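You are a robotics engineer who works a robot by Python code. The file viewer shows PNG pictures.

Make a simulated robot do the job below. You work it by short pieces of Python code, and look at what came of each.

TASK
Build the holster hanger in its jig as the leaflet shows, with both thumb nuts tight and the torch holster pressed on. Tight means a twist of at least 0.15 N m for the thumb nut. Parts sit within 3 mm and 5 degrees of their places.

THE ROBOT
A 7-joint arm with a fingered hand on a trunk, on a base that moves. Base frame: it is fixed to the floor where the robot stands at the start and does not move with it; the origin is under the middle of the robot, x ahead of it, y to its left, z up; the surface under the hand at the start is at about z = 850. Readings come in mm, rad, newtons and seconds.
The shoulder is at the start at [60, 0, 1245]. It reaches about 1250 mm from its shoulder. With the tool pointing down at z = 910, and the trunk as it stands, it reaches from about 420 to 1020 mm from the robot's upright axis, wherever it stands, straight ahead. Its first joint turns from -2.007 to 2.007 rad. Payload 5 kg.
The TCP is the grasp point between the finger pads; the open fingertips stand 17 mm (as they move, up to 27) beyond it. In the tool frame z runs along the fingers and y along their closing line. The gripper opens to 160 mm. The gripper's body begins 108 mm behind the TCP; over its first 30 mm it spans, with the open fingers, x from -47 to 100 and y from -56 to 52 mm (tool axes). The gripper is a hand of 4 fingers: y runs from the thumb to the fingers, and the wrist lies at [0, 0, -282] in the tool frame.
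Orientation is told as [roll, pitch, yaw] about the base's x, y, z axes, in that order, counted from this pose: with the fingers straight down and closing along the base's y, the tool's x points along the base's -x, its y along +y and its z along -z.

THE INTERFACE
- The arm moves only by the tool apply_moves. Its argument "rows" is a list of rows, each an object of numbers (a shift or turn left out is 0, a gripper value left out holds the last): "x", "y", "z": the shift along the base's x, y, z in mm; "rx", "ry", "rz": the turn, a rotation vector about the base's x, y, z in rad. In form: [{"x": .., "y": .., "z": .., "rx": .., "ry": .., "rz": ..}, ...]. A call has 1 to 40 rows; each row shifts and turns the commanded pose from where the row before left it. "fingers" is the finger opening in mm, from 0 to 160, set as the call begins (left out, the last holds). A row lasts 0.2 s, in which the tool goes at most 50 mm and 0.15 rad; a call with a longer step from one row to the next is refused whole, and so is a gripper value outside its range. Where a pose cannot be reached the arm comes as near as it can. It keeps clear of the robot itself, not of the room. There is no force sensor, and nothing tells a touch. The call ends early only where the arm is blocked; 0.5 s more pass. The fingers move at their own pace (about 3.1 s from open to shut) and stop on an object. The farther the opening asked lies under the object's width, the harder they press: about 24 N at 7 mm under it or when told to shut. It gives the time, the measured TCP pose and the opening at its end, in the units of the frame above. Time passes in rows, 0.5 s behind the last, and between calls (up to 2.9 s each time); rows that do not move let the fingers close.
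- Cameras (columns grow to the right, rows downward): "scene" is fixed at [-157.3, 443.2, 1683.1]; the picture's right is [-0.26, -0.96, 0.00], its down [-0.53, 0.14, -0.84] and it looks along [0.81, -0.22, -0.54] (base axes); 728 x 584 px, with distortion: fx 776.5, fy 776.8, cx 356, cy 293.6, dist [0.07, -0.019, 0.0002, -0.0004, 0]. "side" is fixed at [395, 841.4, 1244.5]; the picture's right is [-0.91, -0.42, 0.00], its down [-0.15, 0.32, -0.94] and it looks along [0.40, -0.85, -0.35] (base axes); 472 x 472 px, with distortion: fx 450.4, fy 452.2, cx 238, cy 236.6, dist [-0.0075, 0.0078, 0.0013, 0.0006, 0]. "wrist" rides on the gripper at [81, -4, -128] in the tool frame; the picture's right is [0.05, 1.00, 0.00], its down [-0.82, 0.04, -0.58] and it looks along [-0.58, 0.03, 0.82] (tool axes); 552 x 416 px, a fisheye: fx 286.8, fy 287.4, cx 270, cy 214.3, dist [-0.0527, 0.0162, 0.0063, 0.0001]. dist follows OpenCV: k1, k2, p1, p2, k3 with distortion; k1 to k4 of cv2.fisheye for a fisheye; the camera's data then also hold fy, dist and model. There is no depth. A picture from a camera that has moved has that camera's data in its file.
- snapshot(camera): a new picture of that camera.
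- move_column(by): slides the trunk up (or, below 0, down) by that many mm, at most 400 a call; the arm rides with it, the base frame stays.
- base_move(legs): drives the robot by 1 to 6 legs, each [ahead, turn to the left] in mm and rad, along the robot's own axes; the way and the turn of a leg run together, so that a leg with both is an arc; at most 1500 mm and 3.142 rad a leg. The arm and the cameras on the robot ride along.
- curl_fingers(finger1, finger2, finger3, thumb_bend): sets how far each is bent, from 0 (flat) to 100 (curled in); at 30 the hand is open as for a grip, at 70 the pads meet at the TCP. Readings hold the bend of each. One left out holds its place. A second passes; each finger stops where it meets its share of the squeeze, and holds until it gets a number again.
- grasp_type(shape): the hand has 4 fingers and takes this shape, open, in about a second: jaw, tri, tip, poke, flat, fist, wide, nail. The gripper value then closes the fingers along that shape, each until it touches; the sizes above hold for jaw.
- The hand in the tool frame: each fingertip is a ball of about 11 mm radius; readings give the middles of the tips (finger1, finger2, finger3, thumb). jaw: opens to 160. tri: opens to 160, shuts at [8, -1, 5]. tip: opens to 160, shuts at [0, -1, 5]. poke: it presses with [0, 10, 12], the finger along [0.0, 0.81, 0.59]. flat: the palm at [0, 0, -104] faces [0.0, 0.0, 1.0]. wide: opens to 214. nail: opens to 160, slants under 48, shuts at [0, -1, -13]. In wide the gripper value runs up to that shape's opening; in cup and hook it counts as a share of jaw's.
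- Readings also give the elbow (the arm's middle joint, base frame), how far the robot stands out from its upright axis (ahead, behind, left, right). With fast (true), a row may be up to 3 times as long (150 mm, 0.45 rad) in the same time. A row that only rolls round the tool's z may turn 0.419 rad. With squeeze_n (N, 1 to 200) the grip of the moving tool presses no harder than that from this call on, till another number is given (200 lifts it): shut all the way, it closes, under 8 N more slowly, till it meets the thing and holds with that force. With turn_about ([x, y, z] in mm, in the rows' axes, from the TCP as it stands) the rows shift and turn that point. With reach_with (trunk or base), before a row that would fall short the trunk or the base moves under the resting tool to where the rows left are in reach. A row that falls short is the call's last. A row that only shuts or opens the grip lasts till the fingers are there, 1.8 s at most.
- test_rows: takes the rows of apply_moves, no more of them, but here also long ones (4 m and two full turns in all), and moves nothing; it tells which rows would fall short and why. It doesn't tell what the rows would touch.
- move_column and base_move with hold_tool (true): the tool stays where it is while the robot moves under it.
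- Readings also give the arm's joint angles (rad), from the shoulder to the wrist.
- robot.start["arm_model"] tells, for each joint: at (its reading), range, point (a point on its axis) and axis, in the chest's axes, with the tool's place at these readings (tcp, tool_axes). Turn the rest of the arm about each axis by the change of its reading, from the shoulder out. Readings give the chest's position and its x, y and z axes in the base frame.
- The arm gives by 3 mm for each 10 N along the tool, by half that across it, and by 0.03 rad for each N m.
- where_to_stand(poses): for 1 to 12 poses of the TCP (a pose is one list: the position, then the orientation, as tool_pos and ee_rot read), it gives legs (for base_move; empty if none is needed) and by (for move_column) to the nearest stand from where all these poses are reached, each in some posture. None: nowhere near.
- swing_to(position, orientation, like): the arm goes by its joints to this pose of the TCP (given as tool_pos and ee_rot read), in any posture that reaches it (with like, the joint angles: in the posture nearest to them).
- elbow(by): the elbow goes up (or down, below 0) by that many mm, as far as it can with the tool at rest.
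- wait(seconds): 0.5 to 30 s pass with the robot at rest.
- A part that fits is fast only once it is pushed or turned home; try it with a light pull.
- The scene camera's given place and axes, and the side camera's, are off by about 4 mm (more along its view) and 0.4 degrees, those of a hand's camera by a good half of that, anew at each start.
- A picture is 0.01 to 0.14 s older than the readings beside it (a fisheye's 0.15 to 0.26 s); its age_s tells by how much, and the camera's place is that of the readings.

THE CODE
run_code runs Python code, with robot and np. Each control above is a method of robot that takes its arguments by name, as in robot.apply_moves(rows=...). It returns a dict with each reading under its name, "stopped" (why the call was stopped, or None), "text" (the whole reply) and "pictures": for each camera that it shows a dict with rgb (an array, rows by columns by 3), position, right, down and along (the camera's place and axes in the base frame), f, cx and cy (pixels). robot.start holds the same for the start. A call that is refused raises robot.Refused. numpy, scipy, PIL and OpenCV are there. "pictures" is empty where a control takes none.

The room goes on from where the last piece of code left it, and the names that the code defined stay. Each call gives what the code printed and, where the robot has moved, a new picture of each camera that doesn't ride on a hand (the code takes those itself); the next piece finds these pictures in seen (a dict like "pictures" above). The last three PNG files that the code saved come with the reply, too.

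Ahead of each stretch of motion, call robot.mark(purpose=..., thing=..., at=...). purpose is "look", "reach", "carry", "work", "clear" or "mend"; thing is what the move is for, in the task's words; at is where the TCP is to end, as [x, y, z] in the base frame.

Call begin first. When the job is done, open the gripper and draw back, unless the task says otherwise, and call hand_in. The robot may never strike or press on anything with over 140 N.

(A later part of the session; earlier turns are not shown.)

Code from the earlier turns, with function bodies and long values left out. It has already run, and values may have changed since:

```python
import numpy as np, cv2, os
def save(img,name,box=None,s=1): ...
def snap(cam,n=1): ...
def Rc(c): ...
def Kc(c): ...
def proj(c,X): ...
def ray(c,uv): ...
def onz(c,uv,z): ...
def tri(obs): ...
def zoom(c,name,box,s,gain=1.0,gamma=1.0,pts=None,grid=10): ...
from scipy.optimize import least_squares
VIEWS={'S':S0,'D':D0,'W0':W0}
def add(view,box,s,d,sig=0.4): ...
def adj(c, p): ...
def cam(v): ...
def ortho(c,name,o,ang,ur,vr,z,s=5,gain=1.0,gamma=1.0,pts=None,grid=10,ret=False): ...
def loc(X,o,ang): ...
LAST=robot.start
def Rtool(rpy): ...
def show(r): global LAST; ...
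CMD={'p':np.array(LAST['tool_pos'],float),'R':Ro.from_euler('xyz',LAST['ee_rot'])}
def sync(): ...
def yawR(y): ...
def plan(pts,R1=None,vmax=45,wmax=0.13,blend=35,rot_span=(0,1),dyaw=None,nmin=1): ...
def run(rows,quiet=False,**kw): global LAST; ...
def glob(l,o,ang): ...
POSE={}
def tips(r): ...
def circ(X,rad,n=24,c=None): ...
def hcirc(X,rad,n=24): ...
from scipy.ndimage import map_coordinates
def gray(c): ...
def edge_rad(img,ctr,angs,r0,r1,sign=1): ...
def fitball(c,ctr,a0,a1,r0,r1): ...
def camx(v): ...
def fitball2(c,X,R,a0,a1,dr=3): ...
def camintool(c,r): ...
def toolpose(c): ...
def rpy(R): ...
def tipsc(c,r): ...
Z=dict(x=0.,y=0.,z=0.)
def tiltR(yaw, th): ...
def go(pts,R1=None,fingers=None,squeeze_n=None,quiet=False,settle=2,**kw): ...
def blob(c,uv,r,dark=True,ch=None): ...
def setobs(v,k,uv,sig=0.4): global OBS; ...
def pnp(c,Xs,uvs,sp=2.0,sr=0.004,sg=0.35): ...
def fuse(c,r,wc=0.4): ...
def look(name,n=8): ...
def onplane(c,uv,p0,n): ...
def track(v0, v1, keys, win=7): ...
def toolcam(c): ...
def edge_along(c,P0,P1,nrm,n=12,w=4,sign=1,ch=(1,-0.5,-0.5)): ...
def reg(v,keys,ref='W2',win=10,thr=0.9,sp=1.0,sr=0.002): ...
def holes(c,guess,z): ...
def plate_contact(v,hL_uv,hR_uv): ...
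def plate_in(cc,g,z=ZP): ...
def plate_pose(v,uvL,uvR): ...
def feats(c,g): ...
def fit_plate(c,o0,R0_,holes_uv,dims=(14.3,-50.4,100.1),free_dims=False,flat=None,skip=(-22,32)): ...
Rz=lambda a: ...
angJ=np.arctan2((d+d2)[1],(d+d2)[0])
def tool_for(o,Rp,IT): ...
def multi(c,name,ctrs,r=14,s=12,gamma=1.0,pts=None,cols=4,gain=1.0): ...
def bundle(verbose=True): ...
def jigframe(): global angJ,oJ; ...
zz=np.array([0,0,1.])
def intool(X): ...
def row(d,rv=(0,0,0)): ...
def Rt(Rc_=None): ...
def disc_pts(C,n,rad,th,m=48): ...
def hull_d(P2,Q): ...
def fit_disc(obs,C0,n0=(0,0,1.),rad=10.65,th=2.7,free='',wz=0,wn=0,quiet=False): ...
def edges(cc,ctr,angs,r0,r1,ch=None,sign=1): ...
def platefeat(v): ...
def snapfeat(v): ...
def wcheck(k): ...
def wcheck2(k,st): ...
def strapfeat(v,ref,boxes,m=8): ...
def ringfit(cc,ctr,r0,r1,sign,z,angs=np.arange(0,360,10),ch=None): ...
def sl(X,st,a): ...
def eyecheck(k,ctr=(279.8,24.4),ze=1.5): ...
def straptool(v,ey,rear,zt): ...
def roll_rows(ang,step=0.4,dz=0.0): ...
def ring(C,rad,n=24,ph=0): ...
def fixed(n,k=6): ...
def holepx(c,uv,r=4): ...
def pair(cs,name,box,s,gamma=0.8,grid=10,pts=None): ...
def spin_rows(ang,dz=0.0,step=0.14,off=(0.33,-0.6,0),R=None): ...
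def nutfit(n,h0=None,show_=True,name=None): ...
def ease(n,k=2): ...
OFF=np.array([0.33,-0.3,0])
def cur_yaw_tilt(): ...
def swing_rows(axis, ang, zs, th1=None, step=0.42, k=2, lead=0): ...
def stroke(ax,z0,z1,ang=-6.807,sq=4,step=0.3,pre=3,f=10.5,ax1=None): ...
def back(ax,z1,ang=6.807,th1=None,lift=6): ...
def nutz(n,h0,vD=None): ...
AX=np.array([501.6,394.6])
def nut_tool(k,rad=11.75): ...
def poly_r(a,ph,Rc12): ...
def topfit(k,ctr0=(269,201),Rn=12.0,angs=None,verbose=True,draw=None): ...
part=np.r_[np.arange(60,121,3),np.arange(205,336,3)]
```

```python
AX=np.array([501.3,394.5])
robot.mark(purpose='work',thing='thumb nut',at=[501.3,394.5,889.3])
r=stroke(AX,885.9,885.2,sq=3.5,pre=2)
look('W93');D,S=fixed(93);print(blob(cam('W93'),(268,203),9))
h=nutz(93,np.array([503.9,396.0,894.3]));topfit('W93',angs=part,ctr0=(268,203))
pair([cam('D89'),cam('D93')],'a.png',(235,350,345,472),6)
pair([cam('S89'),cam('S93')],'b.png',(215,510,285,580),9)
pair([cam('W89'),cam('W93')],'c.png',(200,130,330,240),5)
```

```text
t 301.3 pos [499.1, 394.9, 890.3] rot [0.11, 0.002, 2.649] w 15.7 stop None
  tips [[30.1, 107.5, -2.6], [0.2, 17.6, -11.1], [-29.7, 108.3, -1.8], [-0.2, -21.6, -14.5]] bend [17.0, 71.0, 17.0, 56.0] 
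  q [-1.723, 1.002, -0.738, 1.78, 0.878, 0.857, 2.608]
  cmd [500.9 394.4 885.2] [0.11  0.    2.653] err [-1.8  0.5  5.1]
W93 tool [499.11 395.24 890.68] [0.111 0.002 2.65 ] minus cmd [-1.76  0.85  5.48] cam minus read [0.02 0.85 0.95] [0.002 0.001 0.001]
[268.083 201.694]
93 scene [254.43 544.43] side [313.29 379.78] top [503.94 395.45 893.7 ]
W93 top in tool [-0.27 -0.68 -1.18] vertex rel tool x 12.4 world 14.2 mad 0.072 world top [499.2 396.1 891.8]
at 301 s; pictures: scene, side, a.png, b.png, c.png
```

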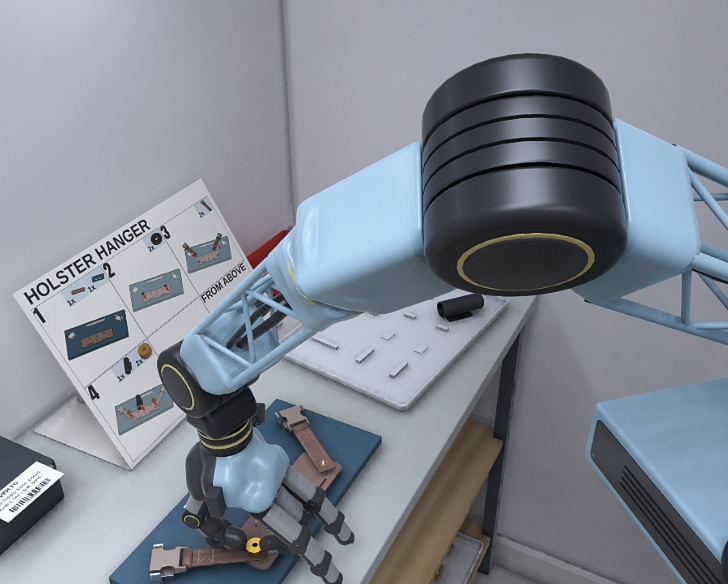

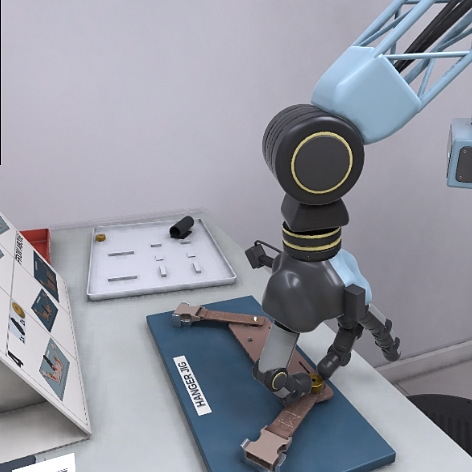

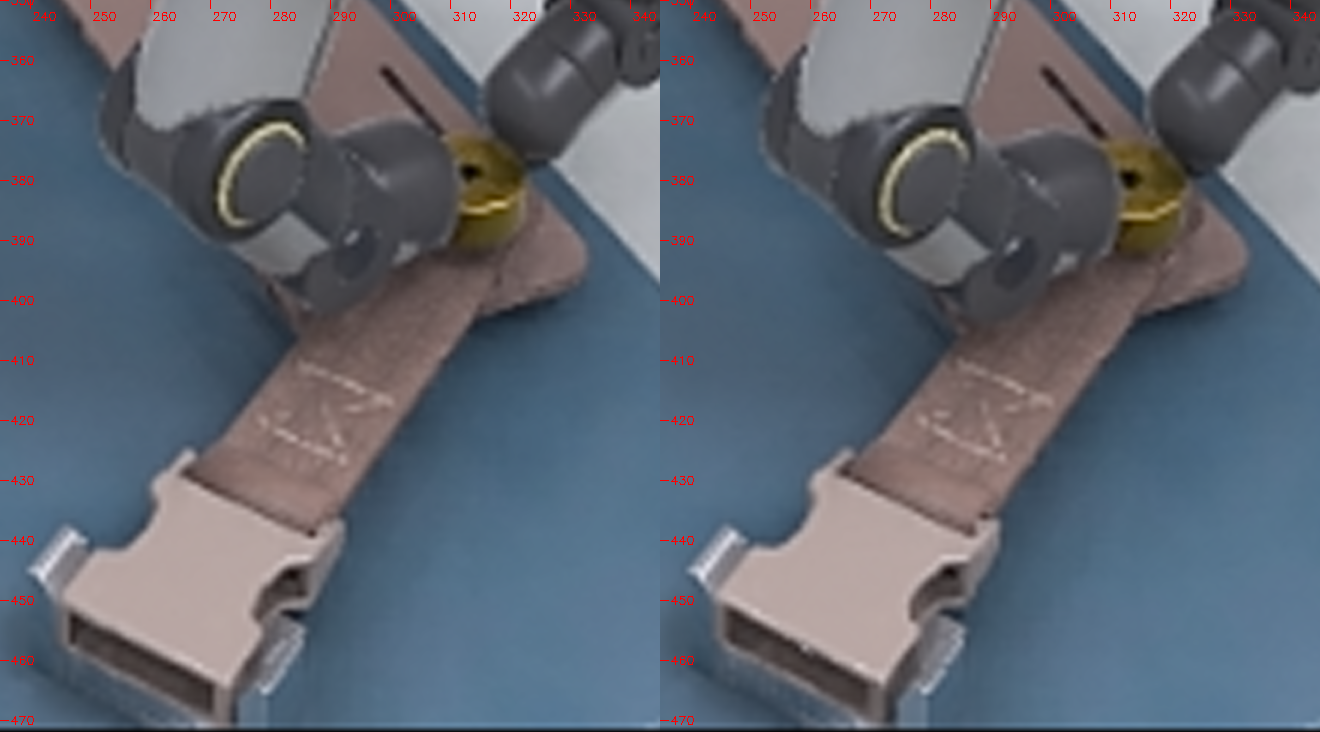

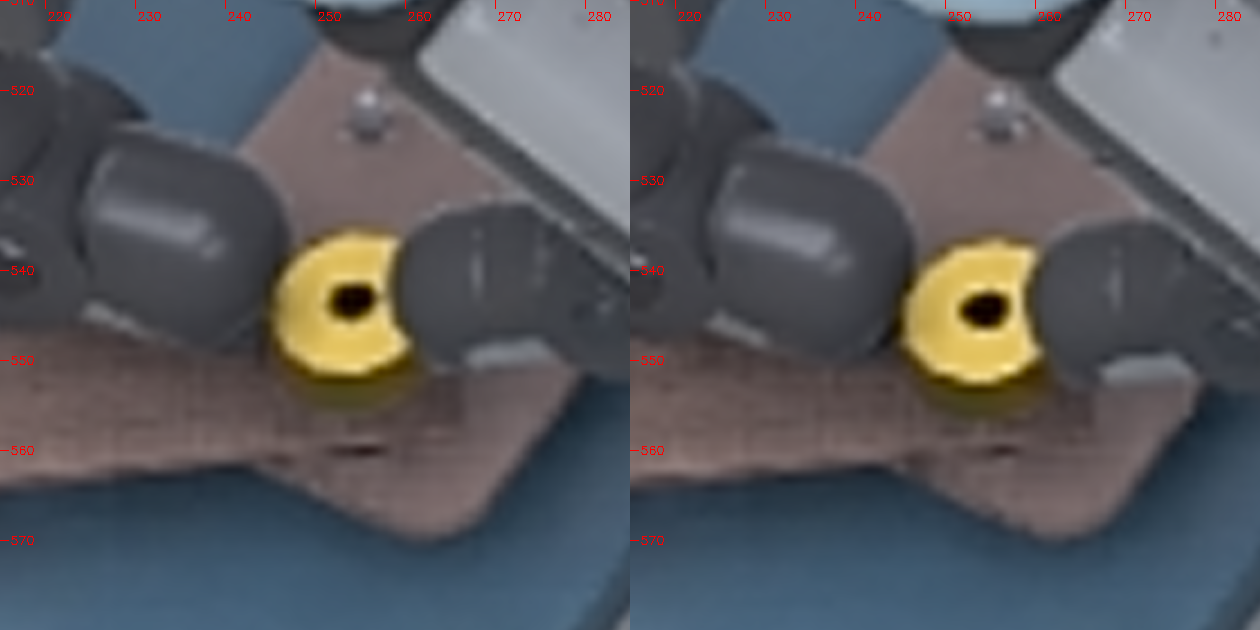

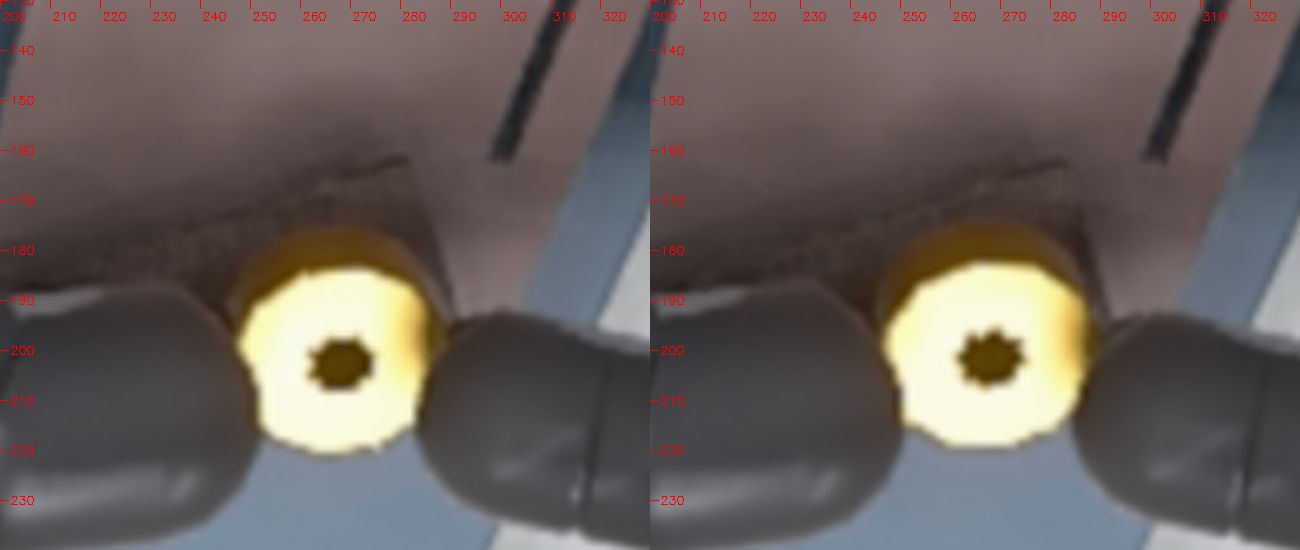

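```python
def vert(k,ctr0=(268.5,202),angs=None):
    import io,contextlib
    b=io.StringIO()
    with contextlib.redirect_stdout(b): C=topfit(k,angs=angs,ctr0=ctr0)
    s_=b.getvalue();print(s_.strip());return float(s_.split('vertex rel tool x')[1].split()[0]),C
AX=np.array([501.6,394.6])
robot.mark(purpose='work',thing='thumb nut',at=[501.6,394.6,888.5])
r=back(AX,884.6,lift=2.5)
look('W94');v0,C=vert('W94')
D,S=fixed(94)
pair([cam('S92'),cam('S94')],'b.png',(215,510,285,580),9)
pair([cam('W92'),cam('W94')],'c.png',(200,130,330,240),5)
```

```text
t 306.0 pos [502.3, 394.7, 889.7] rot [0.114, -0.002, -3.111] w 26.1 stop None
  tips [[30.5, 122.1, -12.4], [-0.9, 23.9, -11.7], [-30.7, 125.4, -14.8], [0.5, -26.0, -13.8]] bend [3.0, 69.0, 1.0, 53.0] 
  q [-0.592, 1.086, 0.88, 1.78, -1.049, 0.969, -2.737]
  cmd [501.3 394.3 884.6] [ 0.11   0.    -3.106] err [1.  0.4 5.1]
W94 tool [502.16 394.8  889.74] [ 0.113 -0.002 -3.109] minus cmd [0.88 0.51 5.14] cam minus read [-0.36  0.25  0.11] [-0.002  0.     0.003]
W94 top in tool [-1.5   1.34 -0.32] vertex rel tool x 12.8 world 14.6 mad 0.063 world top [500.7 393.5 890.2]
at 306 s; pictures: scene, side, b.png, c.png
```

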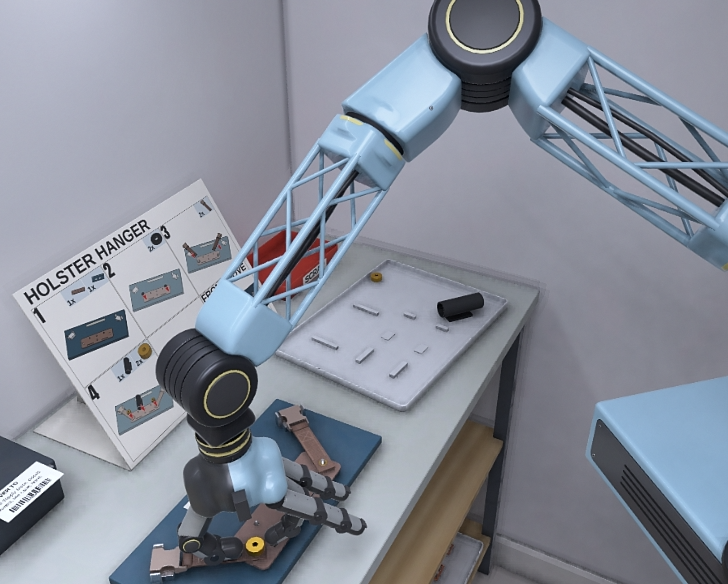

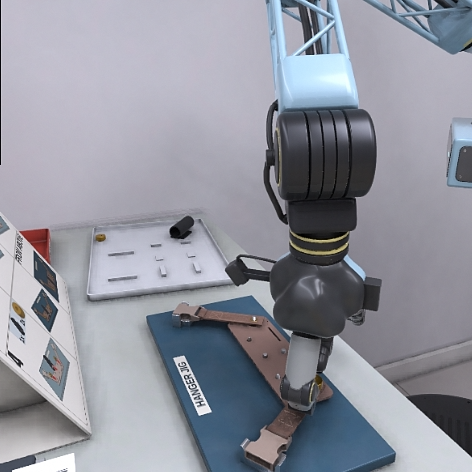

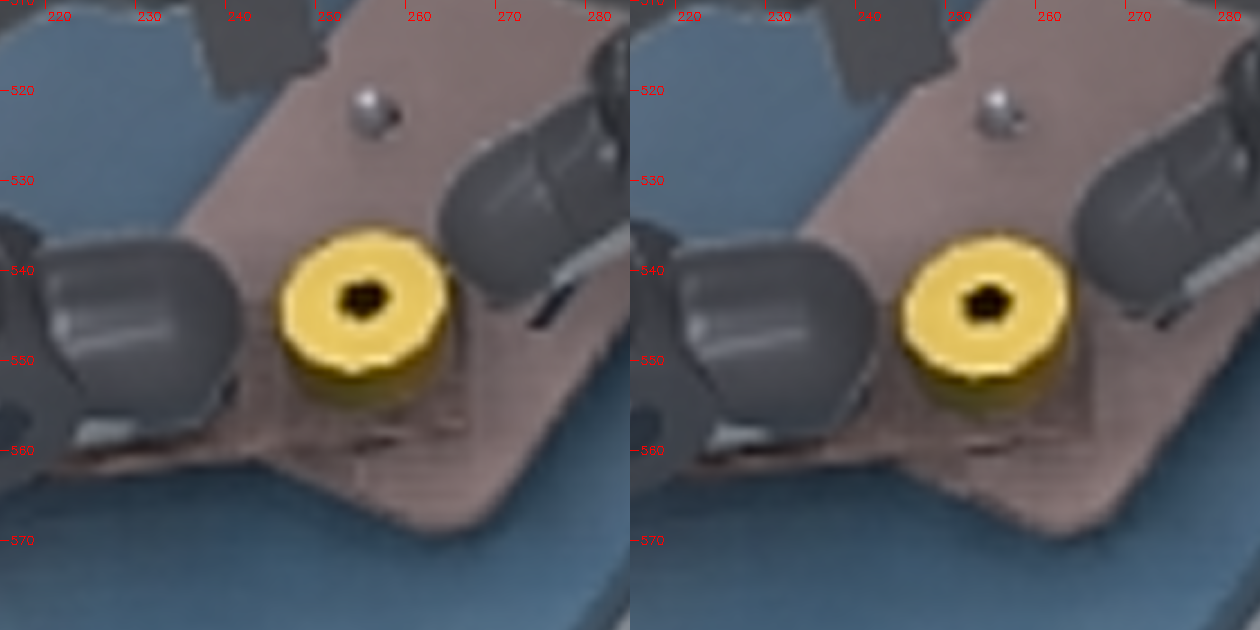

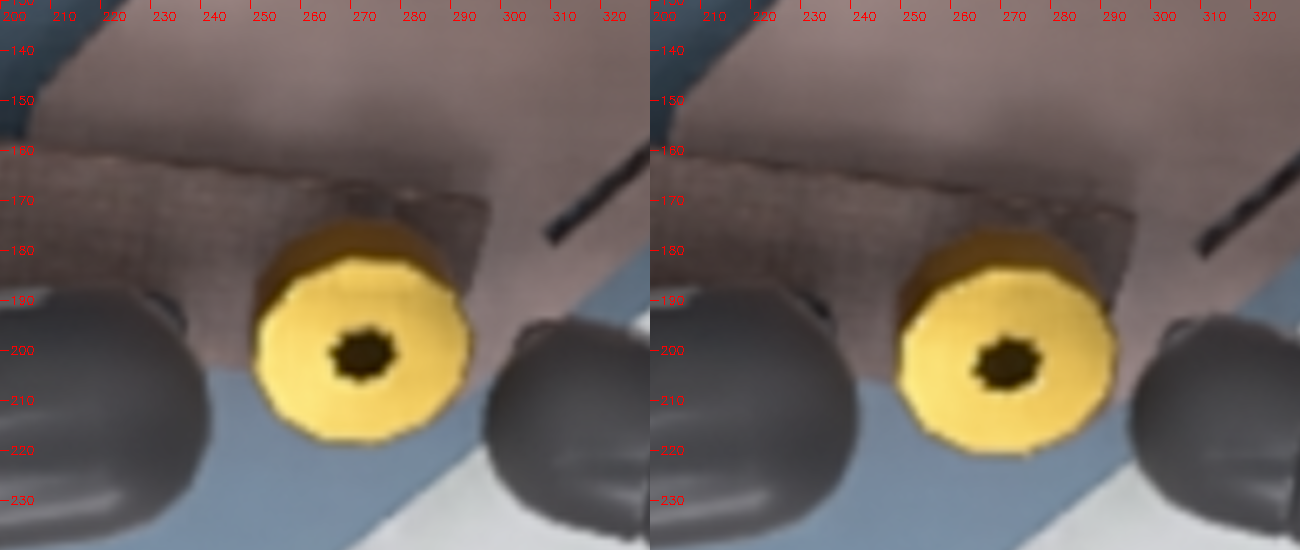

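```python
def seg(ang,dz=-0.4,step=0.25,**kw):
    z0=CMD['p'][2];ax=(CMD['p']+Rt()@OFF)[:2]
    rows=swing_rows(ax,ang,lambda f,g:z0+dz*f,step=step,k=1)+[dict(Z)]
    return run(rows,fast=True,**kw)
def phi(): return (np.degrees(cur_yaw_tilt()[0]-angJ)+90)%360
r=stroke(AX,884.6,884.2,ang=-1.70,sq=4,pre=2,step=0.25)
look('W95');v1,C=vert('W95',angs=part);print('phi',phi())
kk=95
while abs((v1-v0+15)%30-15)<3.5 and kk<98 and LAST['grip_width']>13:
    kk+=1;v0=v1;r=seg(-1.70);look('W%d'%kk);v1,C=vert('W%d'%kk,angs=part);print('phi',phi())
D,S=fixed(kk)
pair([cam('D93'),cam('D%d'%kk)],'a.png',(235,350,345,472),6)
pair([cam('S93'),cam('S%d'%kk)],'b.png',(215,510,285,580),9)
pair([cam('W%d'%i) for i in range(95,kk+1)],'c.png',(230,160,310,240),5)
```

```text
t 309.6 pos [500.3, 395.9, 889.1] rot [0.112, 0.004, 1.47] w 15.6 stop None
  tips [[29.8, 105.8, -0.8], [0.1, 18.0, -10.3], [-30.9, 107.7, -1.0], [0.4, -20.8, -13.3]] bend [18.0, 72.0, 17.0, 56.0] 
  q [-0.682, 0.934, 0.623, 1.836, -0.686, 0.635, -1.332]
  cmd [501.3 395.  884.2] [0.11  0.    1.477] err [-1.   0.9  4.9]
W95 tool [500.43 396.   889.69] [0.111 0.004 1.471] minus cmd [-0.9   1.04  5.49] cam minus read [0.33 0.25 1.47] [-0.002  0.     0.001]
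W95 top in tool [-2.49 -0.45 -1.87] vertex rel tool x 26.5 world 20.8 mad 0.057 world top [501.3 398.4 891.5]
phi 217.8455734607329
at 310 s; pictures: scene, side, a.png, b.png, c.png
```

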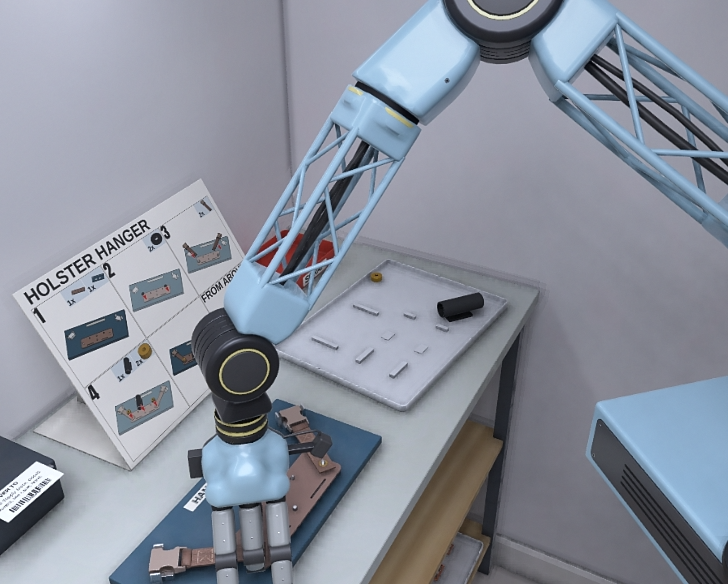

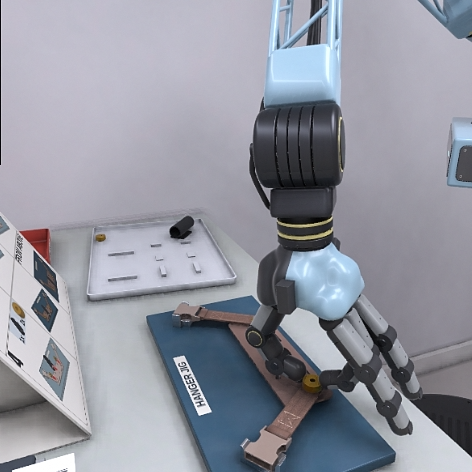

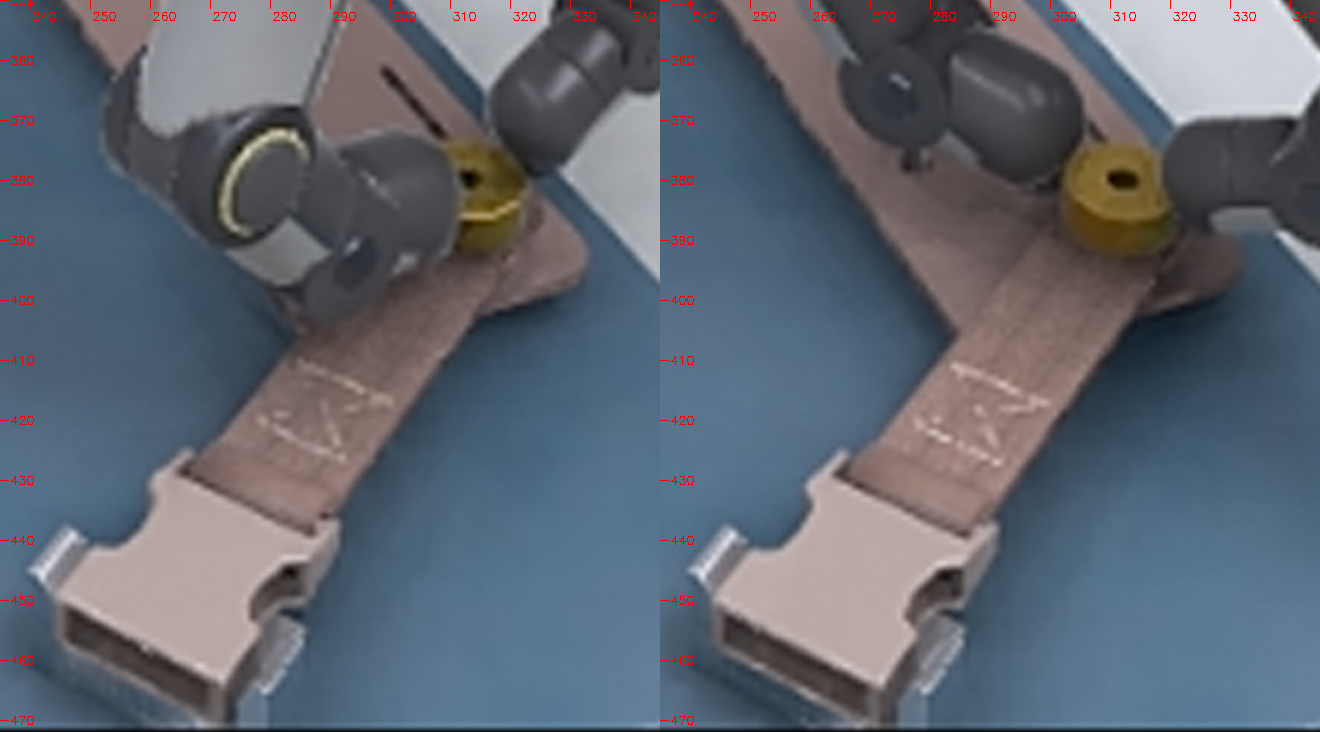

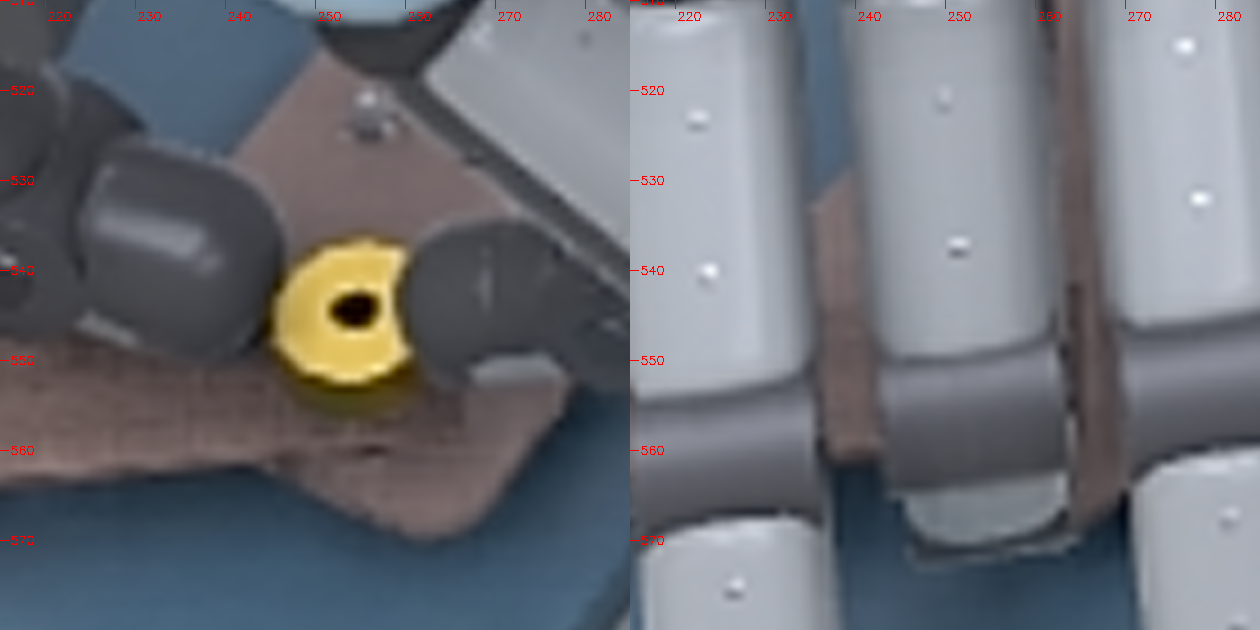

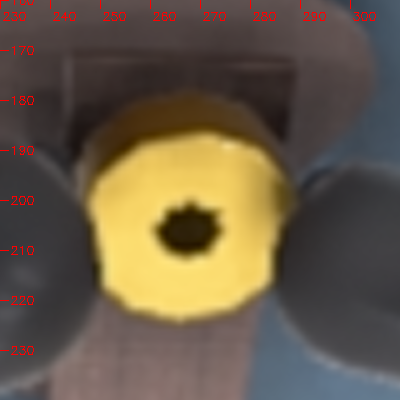

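```python
r=seg(-0.70,dz=0,step=0.2);look('W96');v2,C=vert('W96',angs=part,ctr0=(268,205));print('phi',phi())
pair([cam('W95'),cam('W96')],'c.png',(230,160,310,240),8)
```

```text
t 311.1 pos [501.3, 395.7, 889.3] rot [0.111, 0.0, 0.768] w 15.6 stop None
  tips [[29.8, 105.8, -0.8], [0.1, 18.0, -10.3], [-30.9, 107.7, -1.0], [0.4, -20.8, -13.3]] bend [18.0, 71.0, 17.0, 56.0] 
  q [-0.815, 0.848, 0.433, 1.895, -0.508, 0.457, -0.754]
  cmd [501.6 395.  884.2] [0.11  0.    0.777] err [-0.3  0.7  5.1]
W96 tool [501.11 396.24 889.46] [0.11  0.    0.769] minus cmd [-0.52  1.2   5.26] cam minus read [-0.48  1.35  0.4 ] [-0.002  0.     0.001]
W96 top in tool [-2.58 -0.28 -2.66] vertex rel tool x 6.8 world 20.9 mad 0.064 world top [503.4 397.6 892.1]
phi 177.73852780157526
at 311 s; pictures: scene, side, c.png
```

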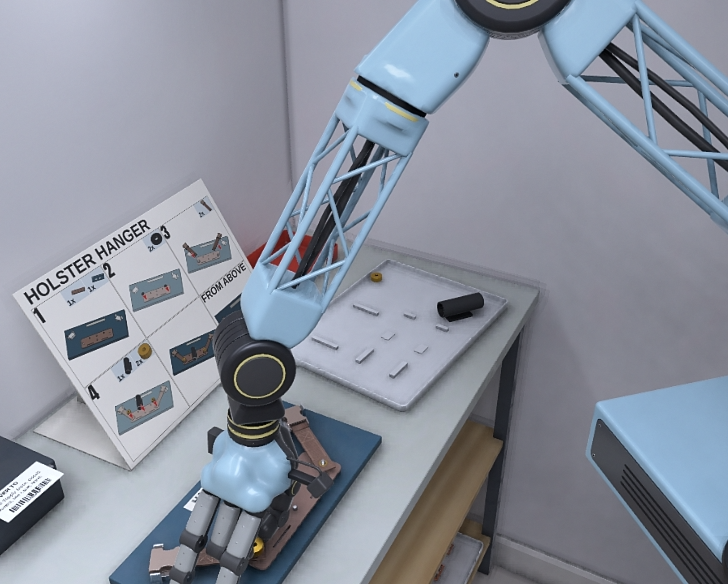

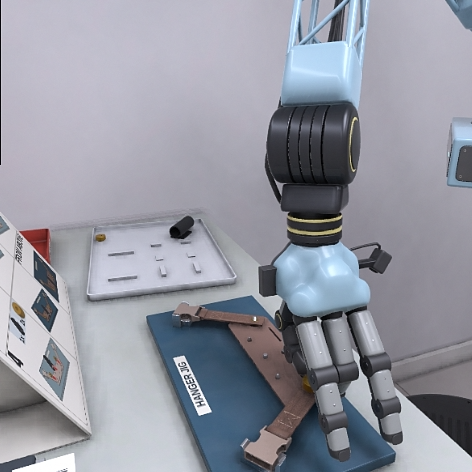

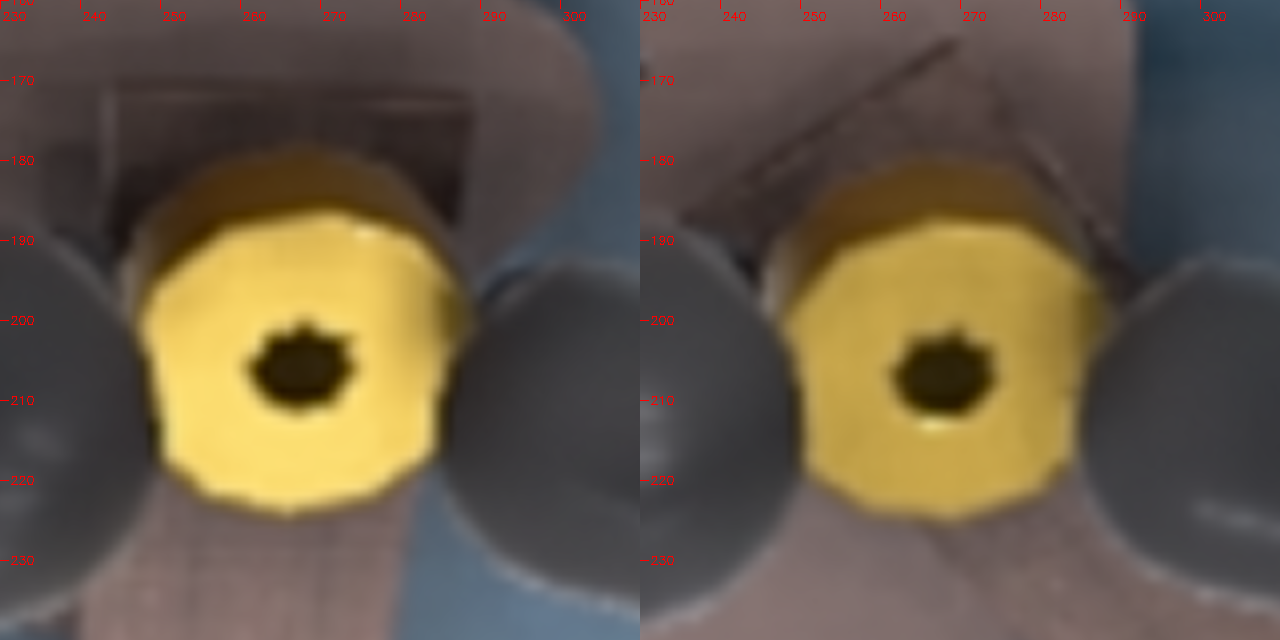

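```python
def wv(k,**kw):
    v,C=vert(k,angs=part,ctr0=(268,204));p_,R_=toolpose(VIEWS[k]);return (v+np.degrees(rpy(R_)[2]))%30
robot.mark(purpose='work',thing='thumb nut',at=[501.6,394.8,889])
z0=CMD['p'][2]
rows=swing_rows(AX,1.92,lambda f,g:z0,step=0.4,k=1,lead=1)
r=run(rows,fingers=24,fast=True,squeeze_n=24)
look('W97');vert('W97',ctr0=(268,204));print('phi',phi())
D,S=fixed(97)
pair([cam('W94'),cam('W97')],'c.png',(200,130,330,240),5)
```

```text
t 313.8 pos [500.5, 396.9, 889.0] rot [0.115, 0.0, 2.698] w 24.8 stop None
  tips [[30.8, 125.0, -15.6], [-0.5, 22.5, -11.3], [-29.6, 125.4, -14.8], [0.0, -25.4, -13.7]] bend [2.0, 69.0, 2.0, 54.0] 
  q [-0.597, 1.065, 0.84, 1.777, -0.96, 0.909, -2.339]
  cmd [501.2 394.5 884.2] [0.11  0.    2.697] err [-0.7  2.4  4.8]
W97 tool [500.41 396.83 888.75] [ 0.113 -0.002  2.697] minus cmd [-0.77  2.36  4.55] cam minus read [-0.23 -0.17 -0.62] [-0.003 -0.003 -0.001]
W97 top in tool [-0.82 -0.16 -2.83] vertex rel tool x 22.0 world 26.6 mad 0.113 world top [499.9 397.6 891.5]
phi 287.7464244666933
at 314 s; pictures: scene, side, c.png
```

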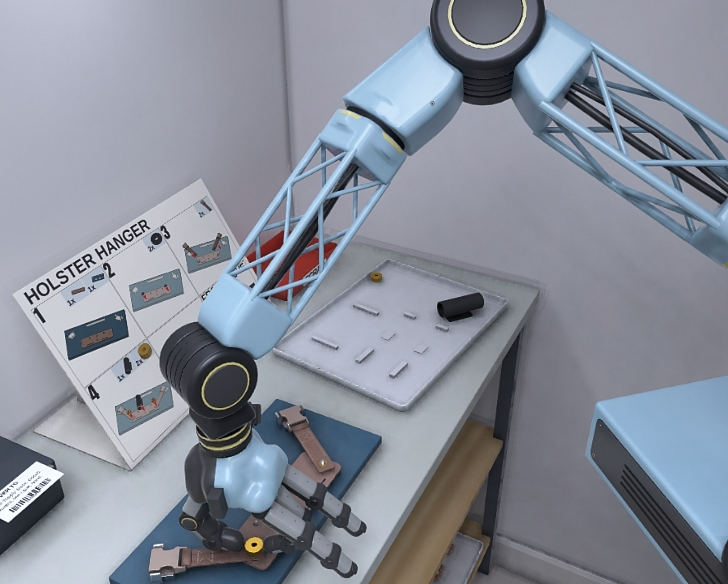

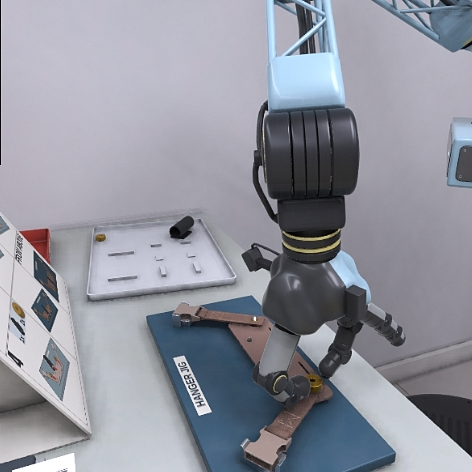

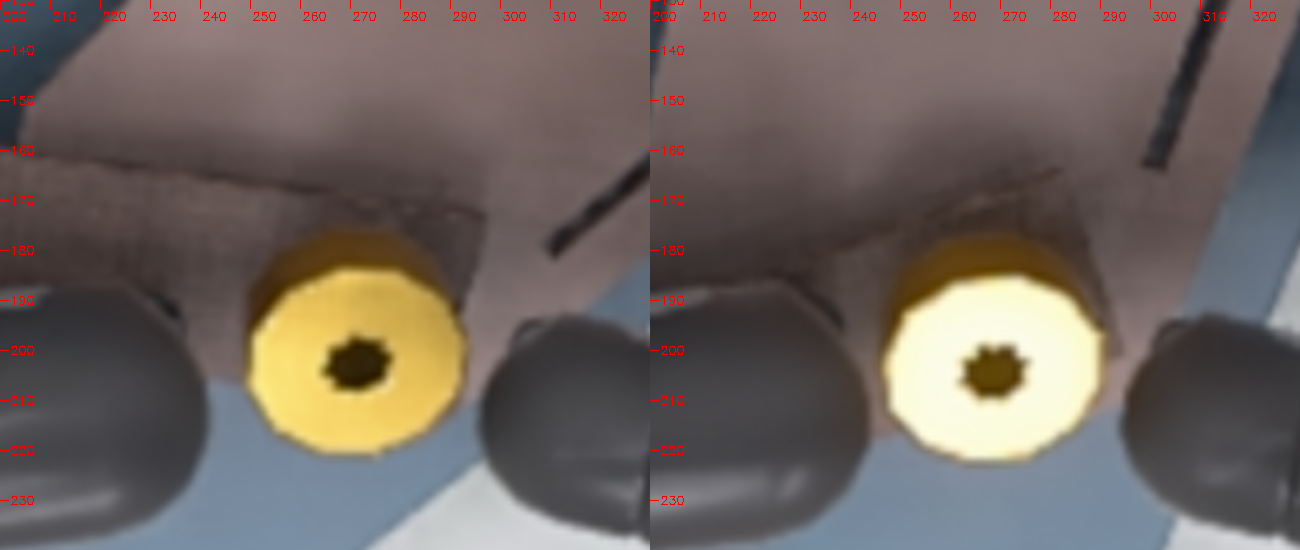

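```python
r=run([dict(Z)]*3+swing_rows((CMD['p']+Rt()@OFF)[:2],-0.44,lambda f,g:CMD['p'][2],step=0.14,k=1)+[dict(Z)],fingers=5,squeeze_n=24)
look('W98');a_=wv('W98');print('phi',phi(),'nut',a_)
pair([cam('W97'),cam('W98')],'c.png',(200,130,330,240),5)
```

```text
t 316.5 pos [500.9, 395.1, 888.7] rot [0.109, 0.0, 2.25] w 14.4 stop None
  tips [[30.2, 104.8, -1.1], [0.2, 17.3, -11.7], [-29.6, 106.3, -1.1], [0.2, -20.9, -13.0]] bend [18.0, 72.0, 18.0, 57.0] 
  q [-0.614, 1.021, 0.775, 1.791, -0.866, 0.819, -1.969]
  cmd [501.2 394.7 884.2] [0.11  0.    2.257] err [-0.3  0.4  4.5]
W98 tool [500.21 395.41 889.16] [ 0.109 -0.001  2.252] minus cmd [-0.95  0.75  4.96] cam minus read [-1.73  0.79  1.14] [ 0.    -0.002  0.003]
W98 top in tool [-1.52 -0.31 -0.65] vertex rel tool x 22.5 world 1.5 mad 0.093 world top [499.5 396.8 889.8]
phi 262.5362814809371 nut 1.5009585846004256
at 316 s; pictures: scene, side, c.png
```

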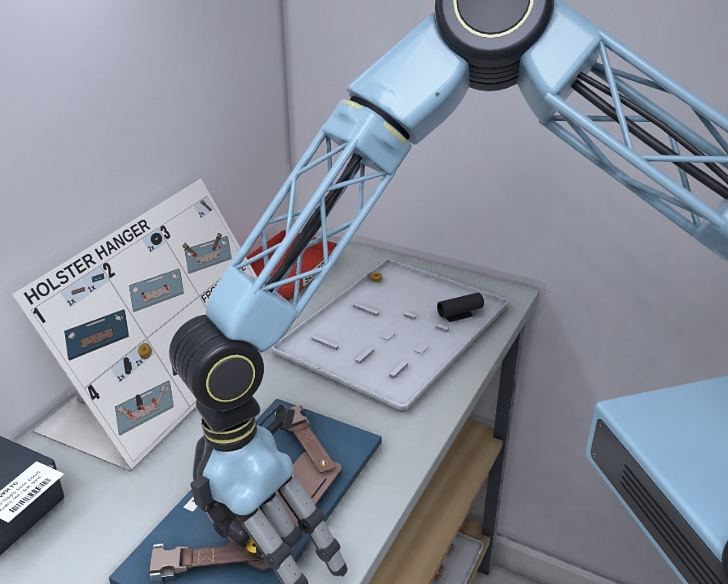

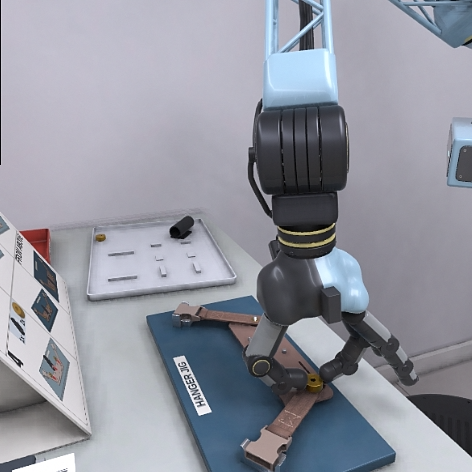

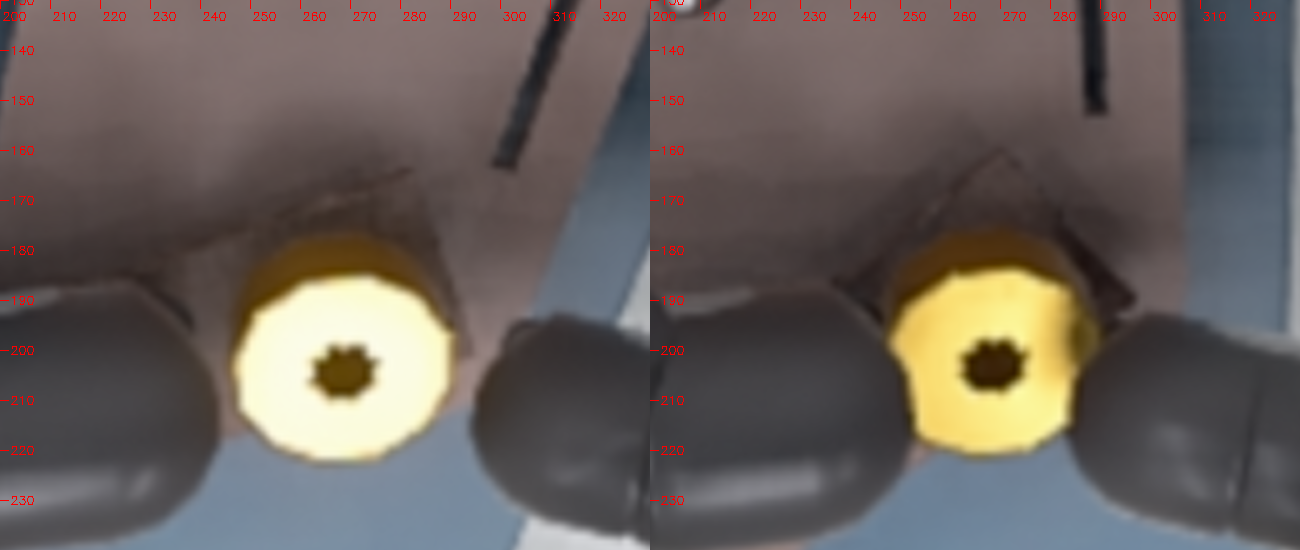

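```python
kk=98;log=[]
for i in range(3):
    kk+=1;r=seg(-0.44,dz=0,step=0.14);look('W%d'%kk);b_=wv('W%d'%kk);d_=(a_-b_+2.5)%30-2.5;a_=b_
    print('phi',phi(),'nut turned',d_)
    if d_<20 or LAST['grip_width']<12: break
D,S=fixed(kk)
pair([cam('D95'),cam('D%d'%kk)],'a.png',(235,350,345,472),6)
pair([cam('W%d'%i) for i in range(98,kk+1)],'c.png',(230,160,310,240),5)
```

```text
t 317.9 pos [502.2, 394.9, 889.2] rot [0.113, -0.003, 1.814] w 13.2 stop None
  tips [[29.9, 94.0, 3.7], [0.3, 16.5, -10.7], [-30.5, 95.1, 4.3], [0.2, -20.9, -13.0]] bend [26.0, 72.0, 26.0, 57.0] 
  q [-0.641, 0.976, 0.7, 1.813, -0.768, 0.717, -1.613]
  cmd [501.2 394.8 884.2] [ 0.11  -0.     1.817] err [1.  0.1 5. ]
W99 tool [501.52 395.52 889.5 ] [ 0.113 -0.003  1.814] minus cmd [0.29 0.68 5.3 ] cam minus read [-1.71  1.56  0.75] [-0. -0.  0.]
W99 top in tool [-0.47 -0.23 -1.93] vertex rel tool x 22.5 world 6.4 mad 0.071 world top [501.8 396.1 891.4]
phi 237.3261384951809 nut turned 25.052508645378097
t 319.1 pos [502.7, 395.2, 889.2] rot [0.107, 0.0, 1.377] w 13.1 stop None
  tips [[30.5, 95.1, 4.8], [0.3, 16.5, -10.7], [-30.5, 95.1, 4.3], [0.2, -20.9, -13.0]] bend [27.0, 72.0, 27.0, 57.0] 
  q [-0.695, 0.922, 0.602, 1.847, -0.672, 0.607, -1.25]
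  cmd [501.4 395.  884.2] [0.11  0.    1.377] err [1.3 0.2 5. ]
W100 tool [502.21 395.9  889.52] [ 0.107 -0.     1.379] minus cmd [0.84 0.92 5.32] cam minus read [-1.22  1.76  0.81] [ 0.    -0.001  0.004]
W100 top in tool [-0.81 -0.06 -1.43] vertex rel tool x 23.9 world 13.0 mad 0.06 world top [502.6 396.7 890.9]
phi 212.11599550942466 nut turned 23.522452767837294
t 320.5 pos [502.4, 398.0, 889.5] rot [0.11, -0.002, 0.945] w 13.0 stop None
  tips [[30.5, 95.1, 4.8], [0.3, 16.5, -10.7], [-30.5, 95.1, 4.3], [0.2, -20.9, -13.0]] bend [27.0, 72.0, 27.0, 57.0] 
  q [-0.773, 0.867, 0.485, 1.885, -0.564, 0.494, -0.892]
  cmd [501.6 395.  884.2] [0.11  0.    0.937] err [0.8 3.  5.3]
W101 tool [501.69 397.6  889.26] [ 0.11  -0.003  0.945] minus cmd [0.14 2.56 5.06] cam minus read [-1.77 -0.99 -0.6 ] [-0.    -0.001  0.001]
W101 top in tool [-0.72 -0.08 -1.57] vertex rel tool x 24.0 world 18.1 mad 0.068 world top [502.3 398.  890.8]
phi 186.90585252366847 nut turned 24.759306657783668
at 320 s; pictures: scene, side, a.png, c.png
```

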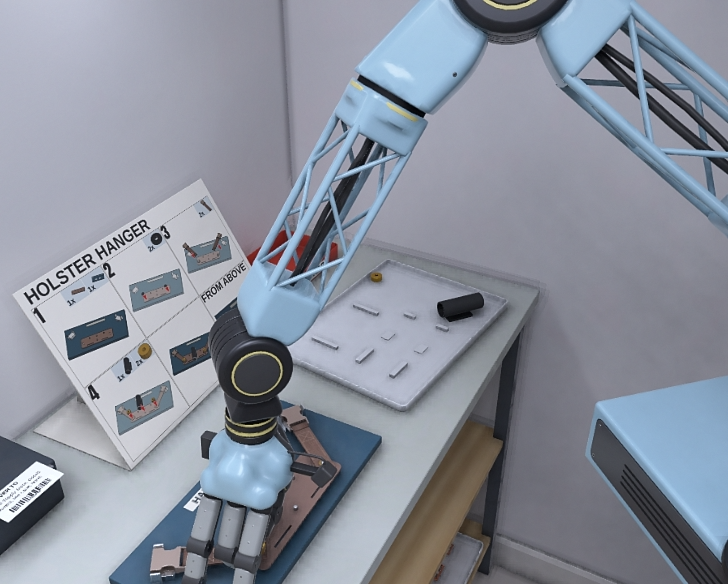

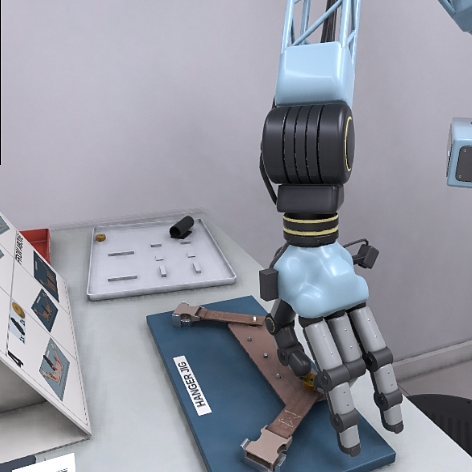

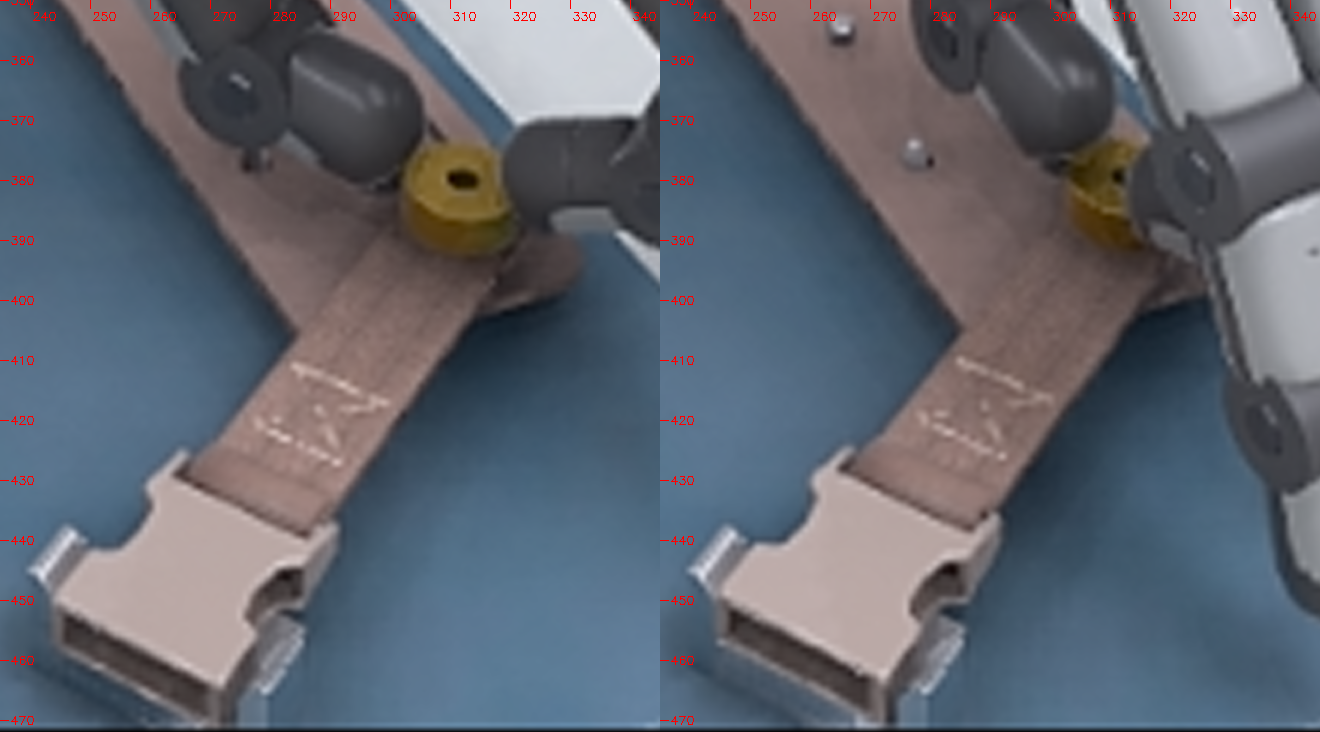

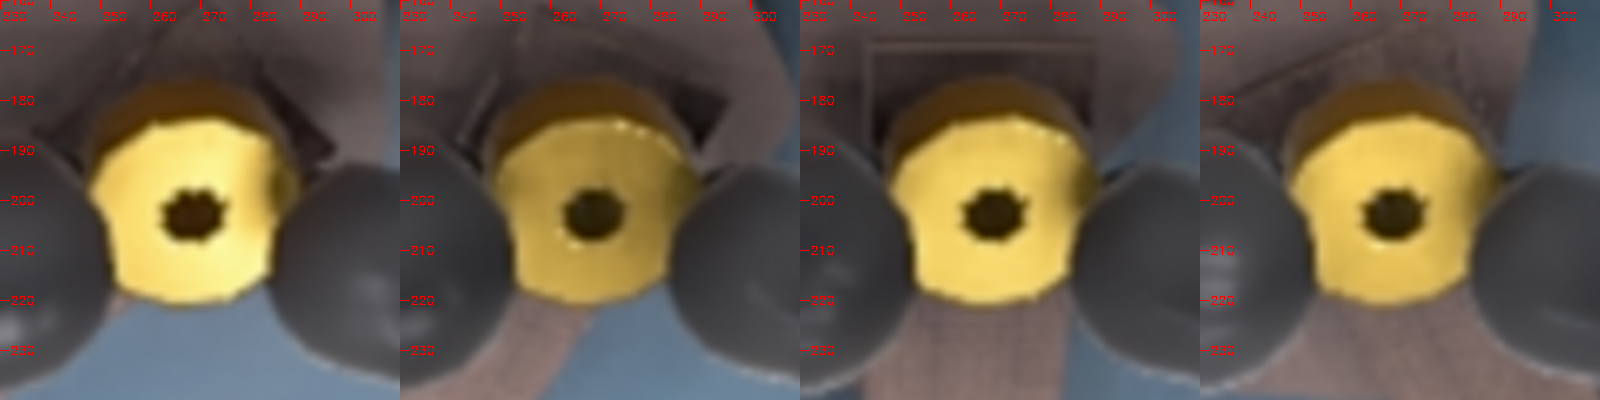

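```python
r=run([dict(Z)]*3,fingers=24)
look('W102');vert('W102',ctr0=(268,204))
z0=CMD['p'][2]
r=run(swing_rows(AX,2.0,lambda f,g:z0,step=0.4,k=1)+[dict(Z)],fast=True)
look('W103');vert('W103',ctr0=(268,204));print('phi',phi())
D,S=fixed(103);h=nutz(103,np.array([503.9,396.0,893.0]))
pair([cam('W102'),cam('W103')],'c.png',(200,130,330,240),5)
pair([cam('D97'),cam('D103')],'a.png',(235,350,345,472),6)
```

```text
t 322.4 pos [500.4, 395.0, 888.6] rot [0.11, 0.001, 0.938] w 24.4 stop None
  tips [[29.4, 124.7, -15.2], [-0.4, 22.8, -10.3], [-30.1, 122.9, -13.2], [0.3, -24.8, -14.2]] bend [1.0, 69.0, 3.0, 54.0] 
  q [-0.775, 0.867, 0.483, 1.887, -0.562, 0.492, -0.885]
  cmd [501.6 395.  884.2] [0.11  0.    0.937] err [-1.2 -0.   4.4]
W102 tool [500.13 395.29 888.89] [ 0.11  -0.     0.939] minus cmd [-1.42  0.25  4.69] cam minus read [-0.67  0.73  0.71] [-0.001 -0.002  0.001]
W102 top in tool [-2.39 -0.56 -3.18] vertex rel tool x 25.9 world 19.6 mad 0.056 world top [502.3 396.7 892. ]
t 324.2 pos [500.4, 395.2, 888.7] rot [0.116, 0.0, 2.939] w 24.4 stop None
  tips [[30.0, 123.7, -14.6], [-0.4, 22.8, -10.3], [-30.1, 122.9, -13.2], [0.3, -24.8, -14.2]] bend [1.0, 69.0, 2.0, 54.0] 
  q [-0.593, 1.082, 0.866, 1.773, -1.009, 0.949, -2.539]
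  cmd [501.2 394.4 884.2] [0.11  0.    2.937] err [-0.8  0.8  4.5]
W103 tool [500.13 395.78 888.52] [ 0.115 -0.001  2.941] minus cmd [-1.08  1.41  4.32] cam minus read [-0.67  1.46 -0.45] [-0.002 -0.001  0.003]
W103 top in tool [-1.15  1.07 -1.71] vertex rel tool x 5.0 world 23.5 mad 0.088 world top [498.8 395.2 890.3]
phi 301.49741154983315
103 scene [254.94 544.32] side [312.49 379.6 ] top [504.18 394.79 893.41]
at 324 s; pictures: scene, side, c.png, a.png
```

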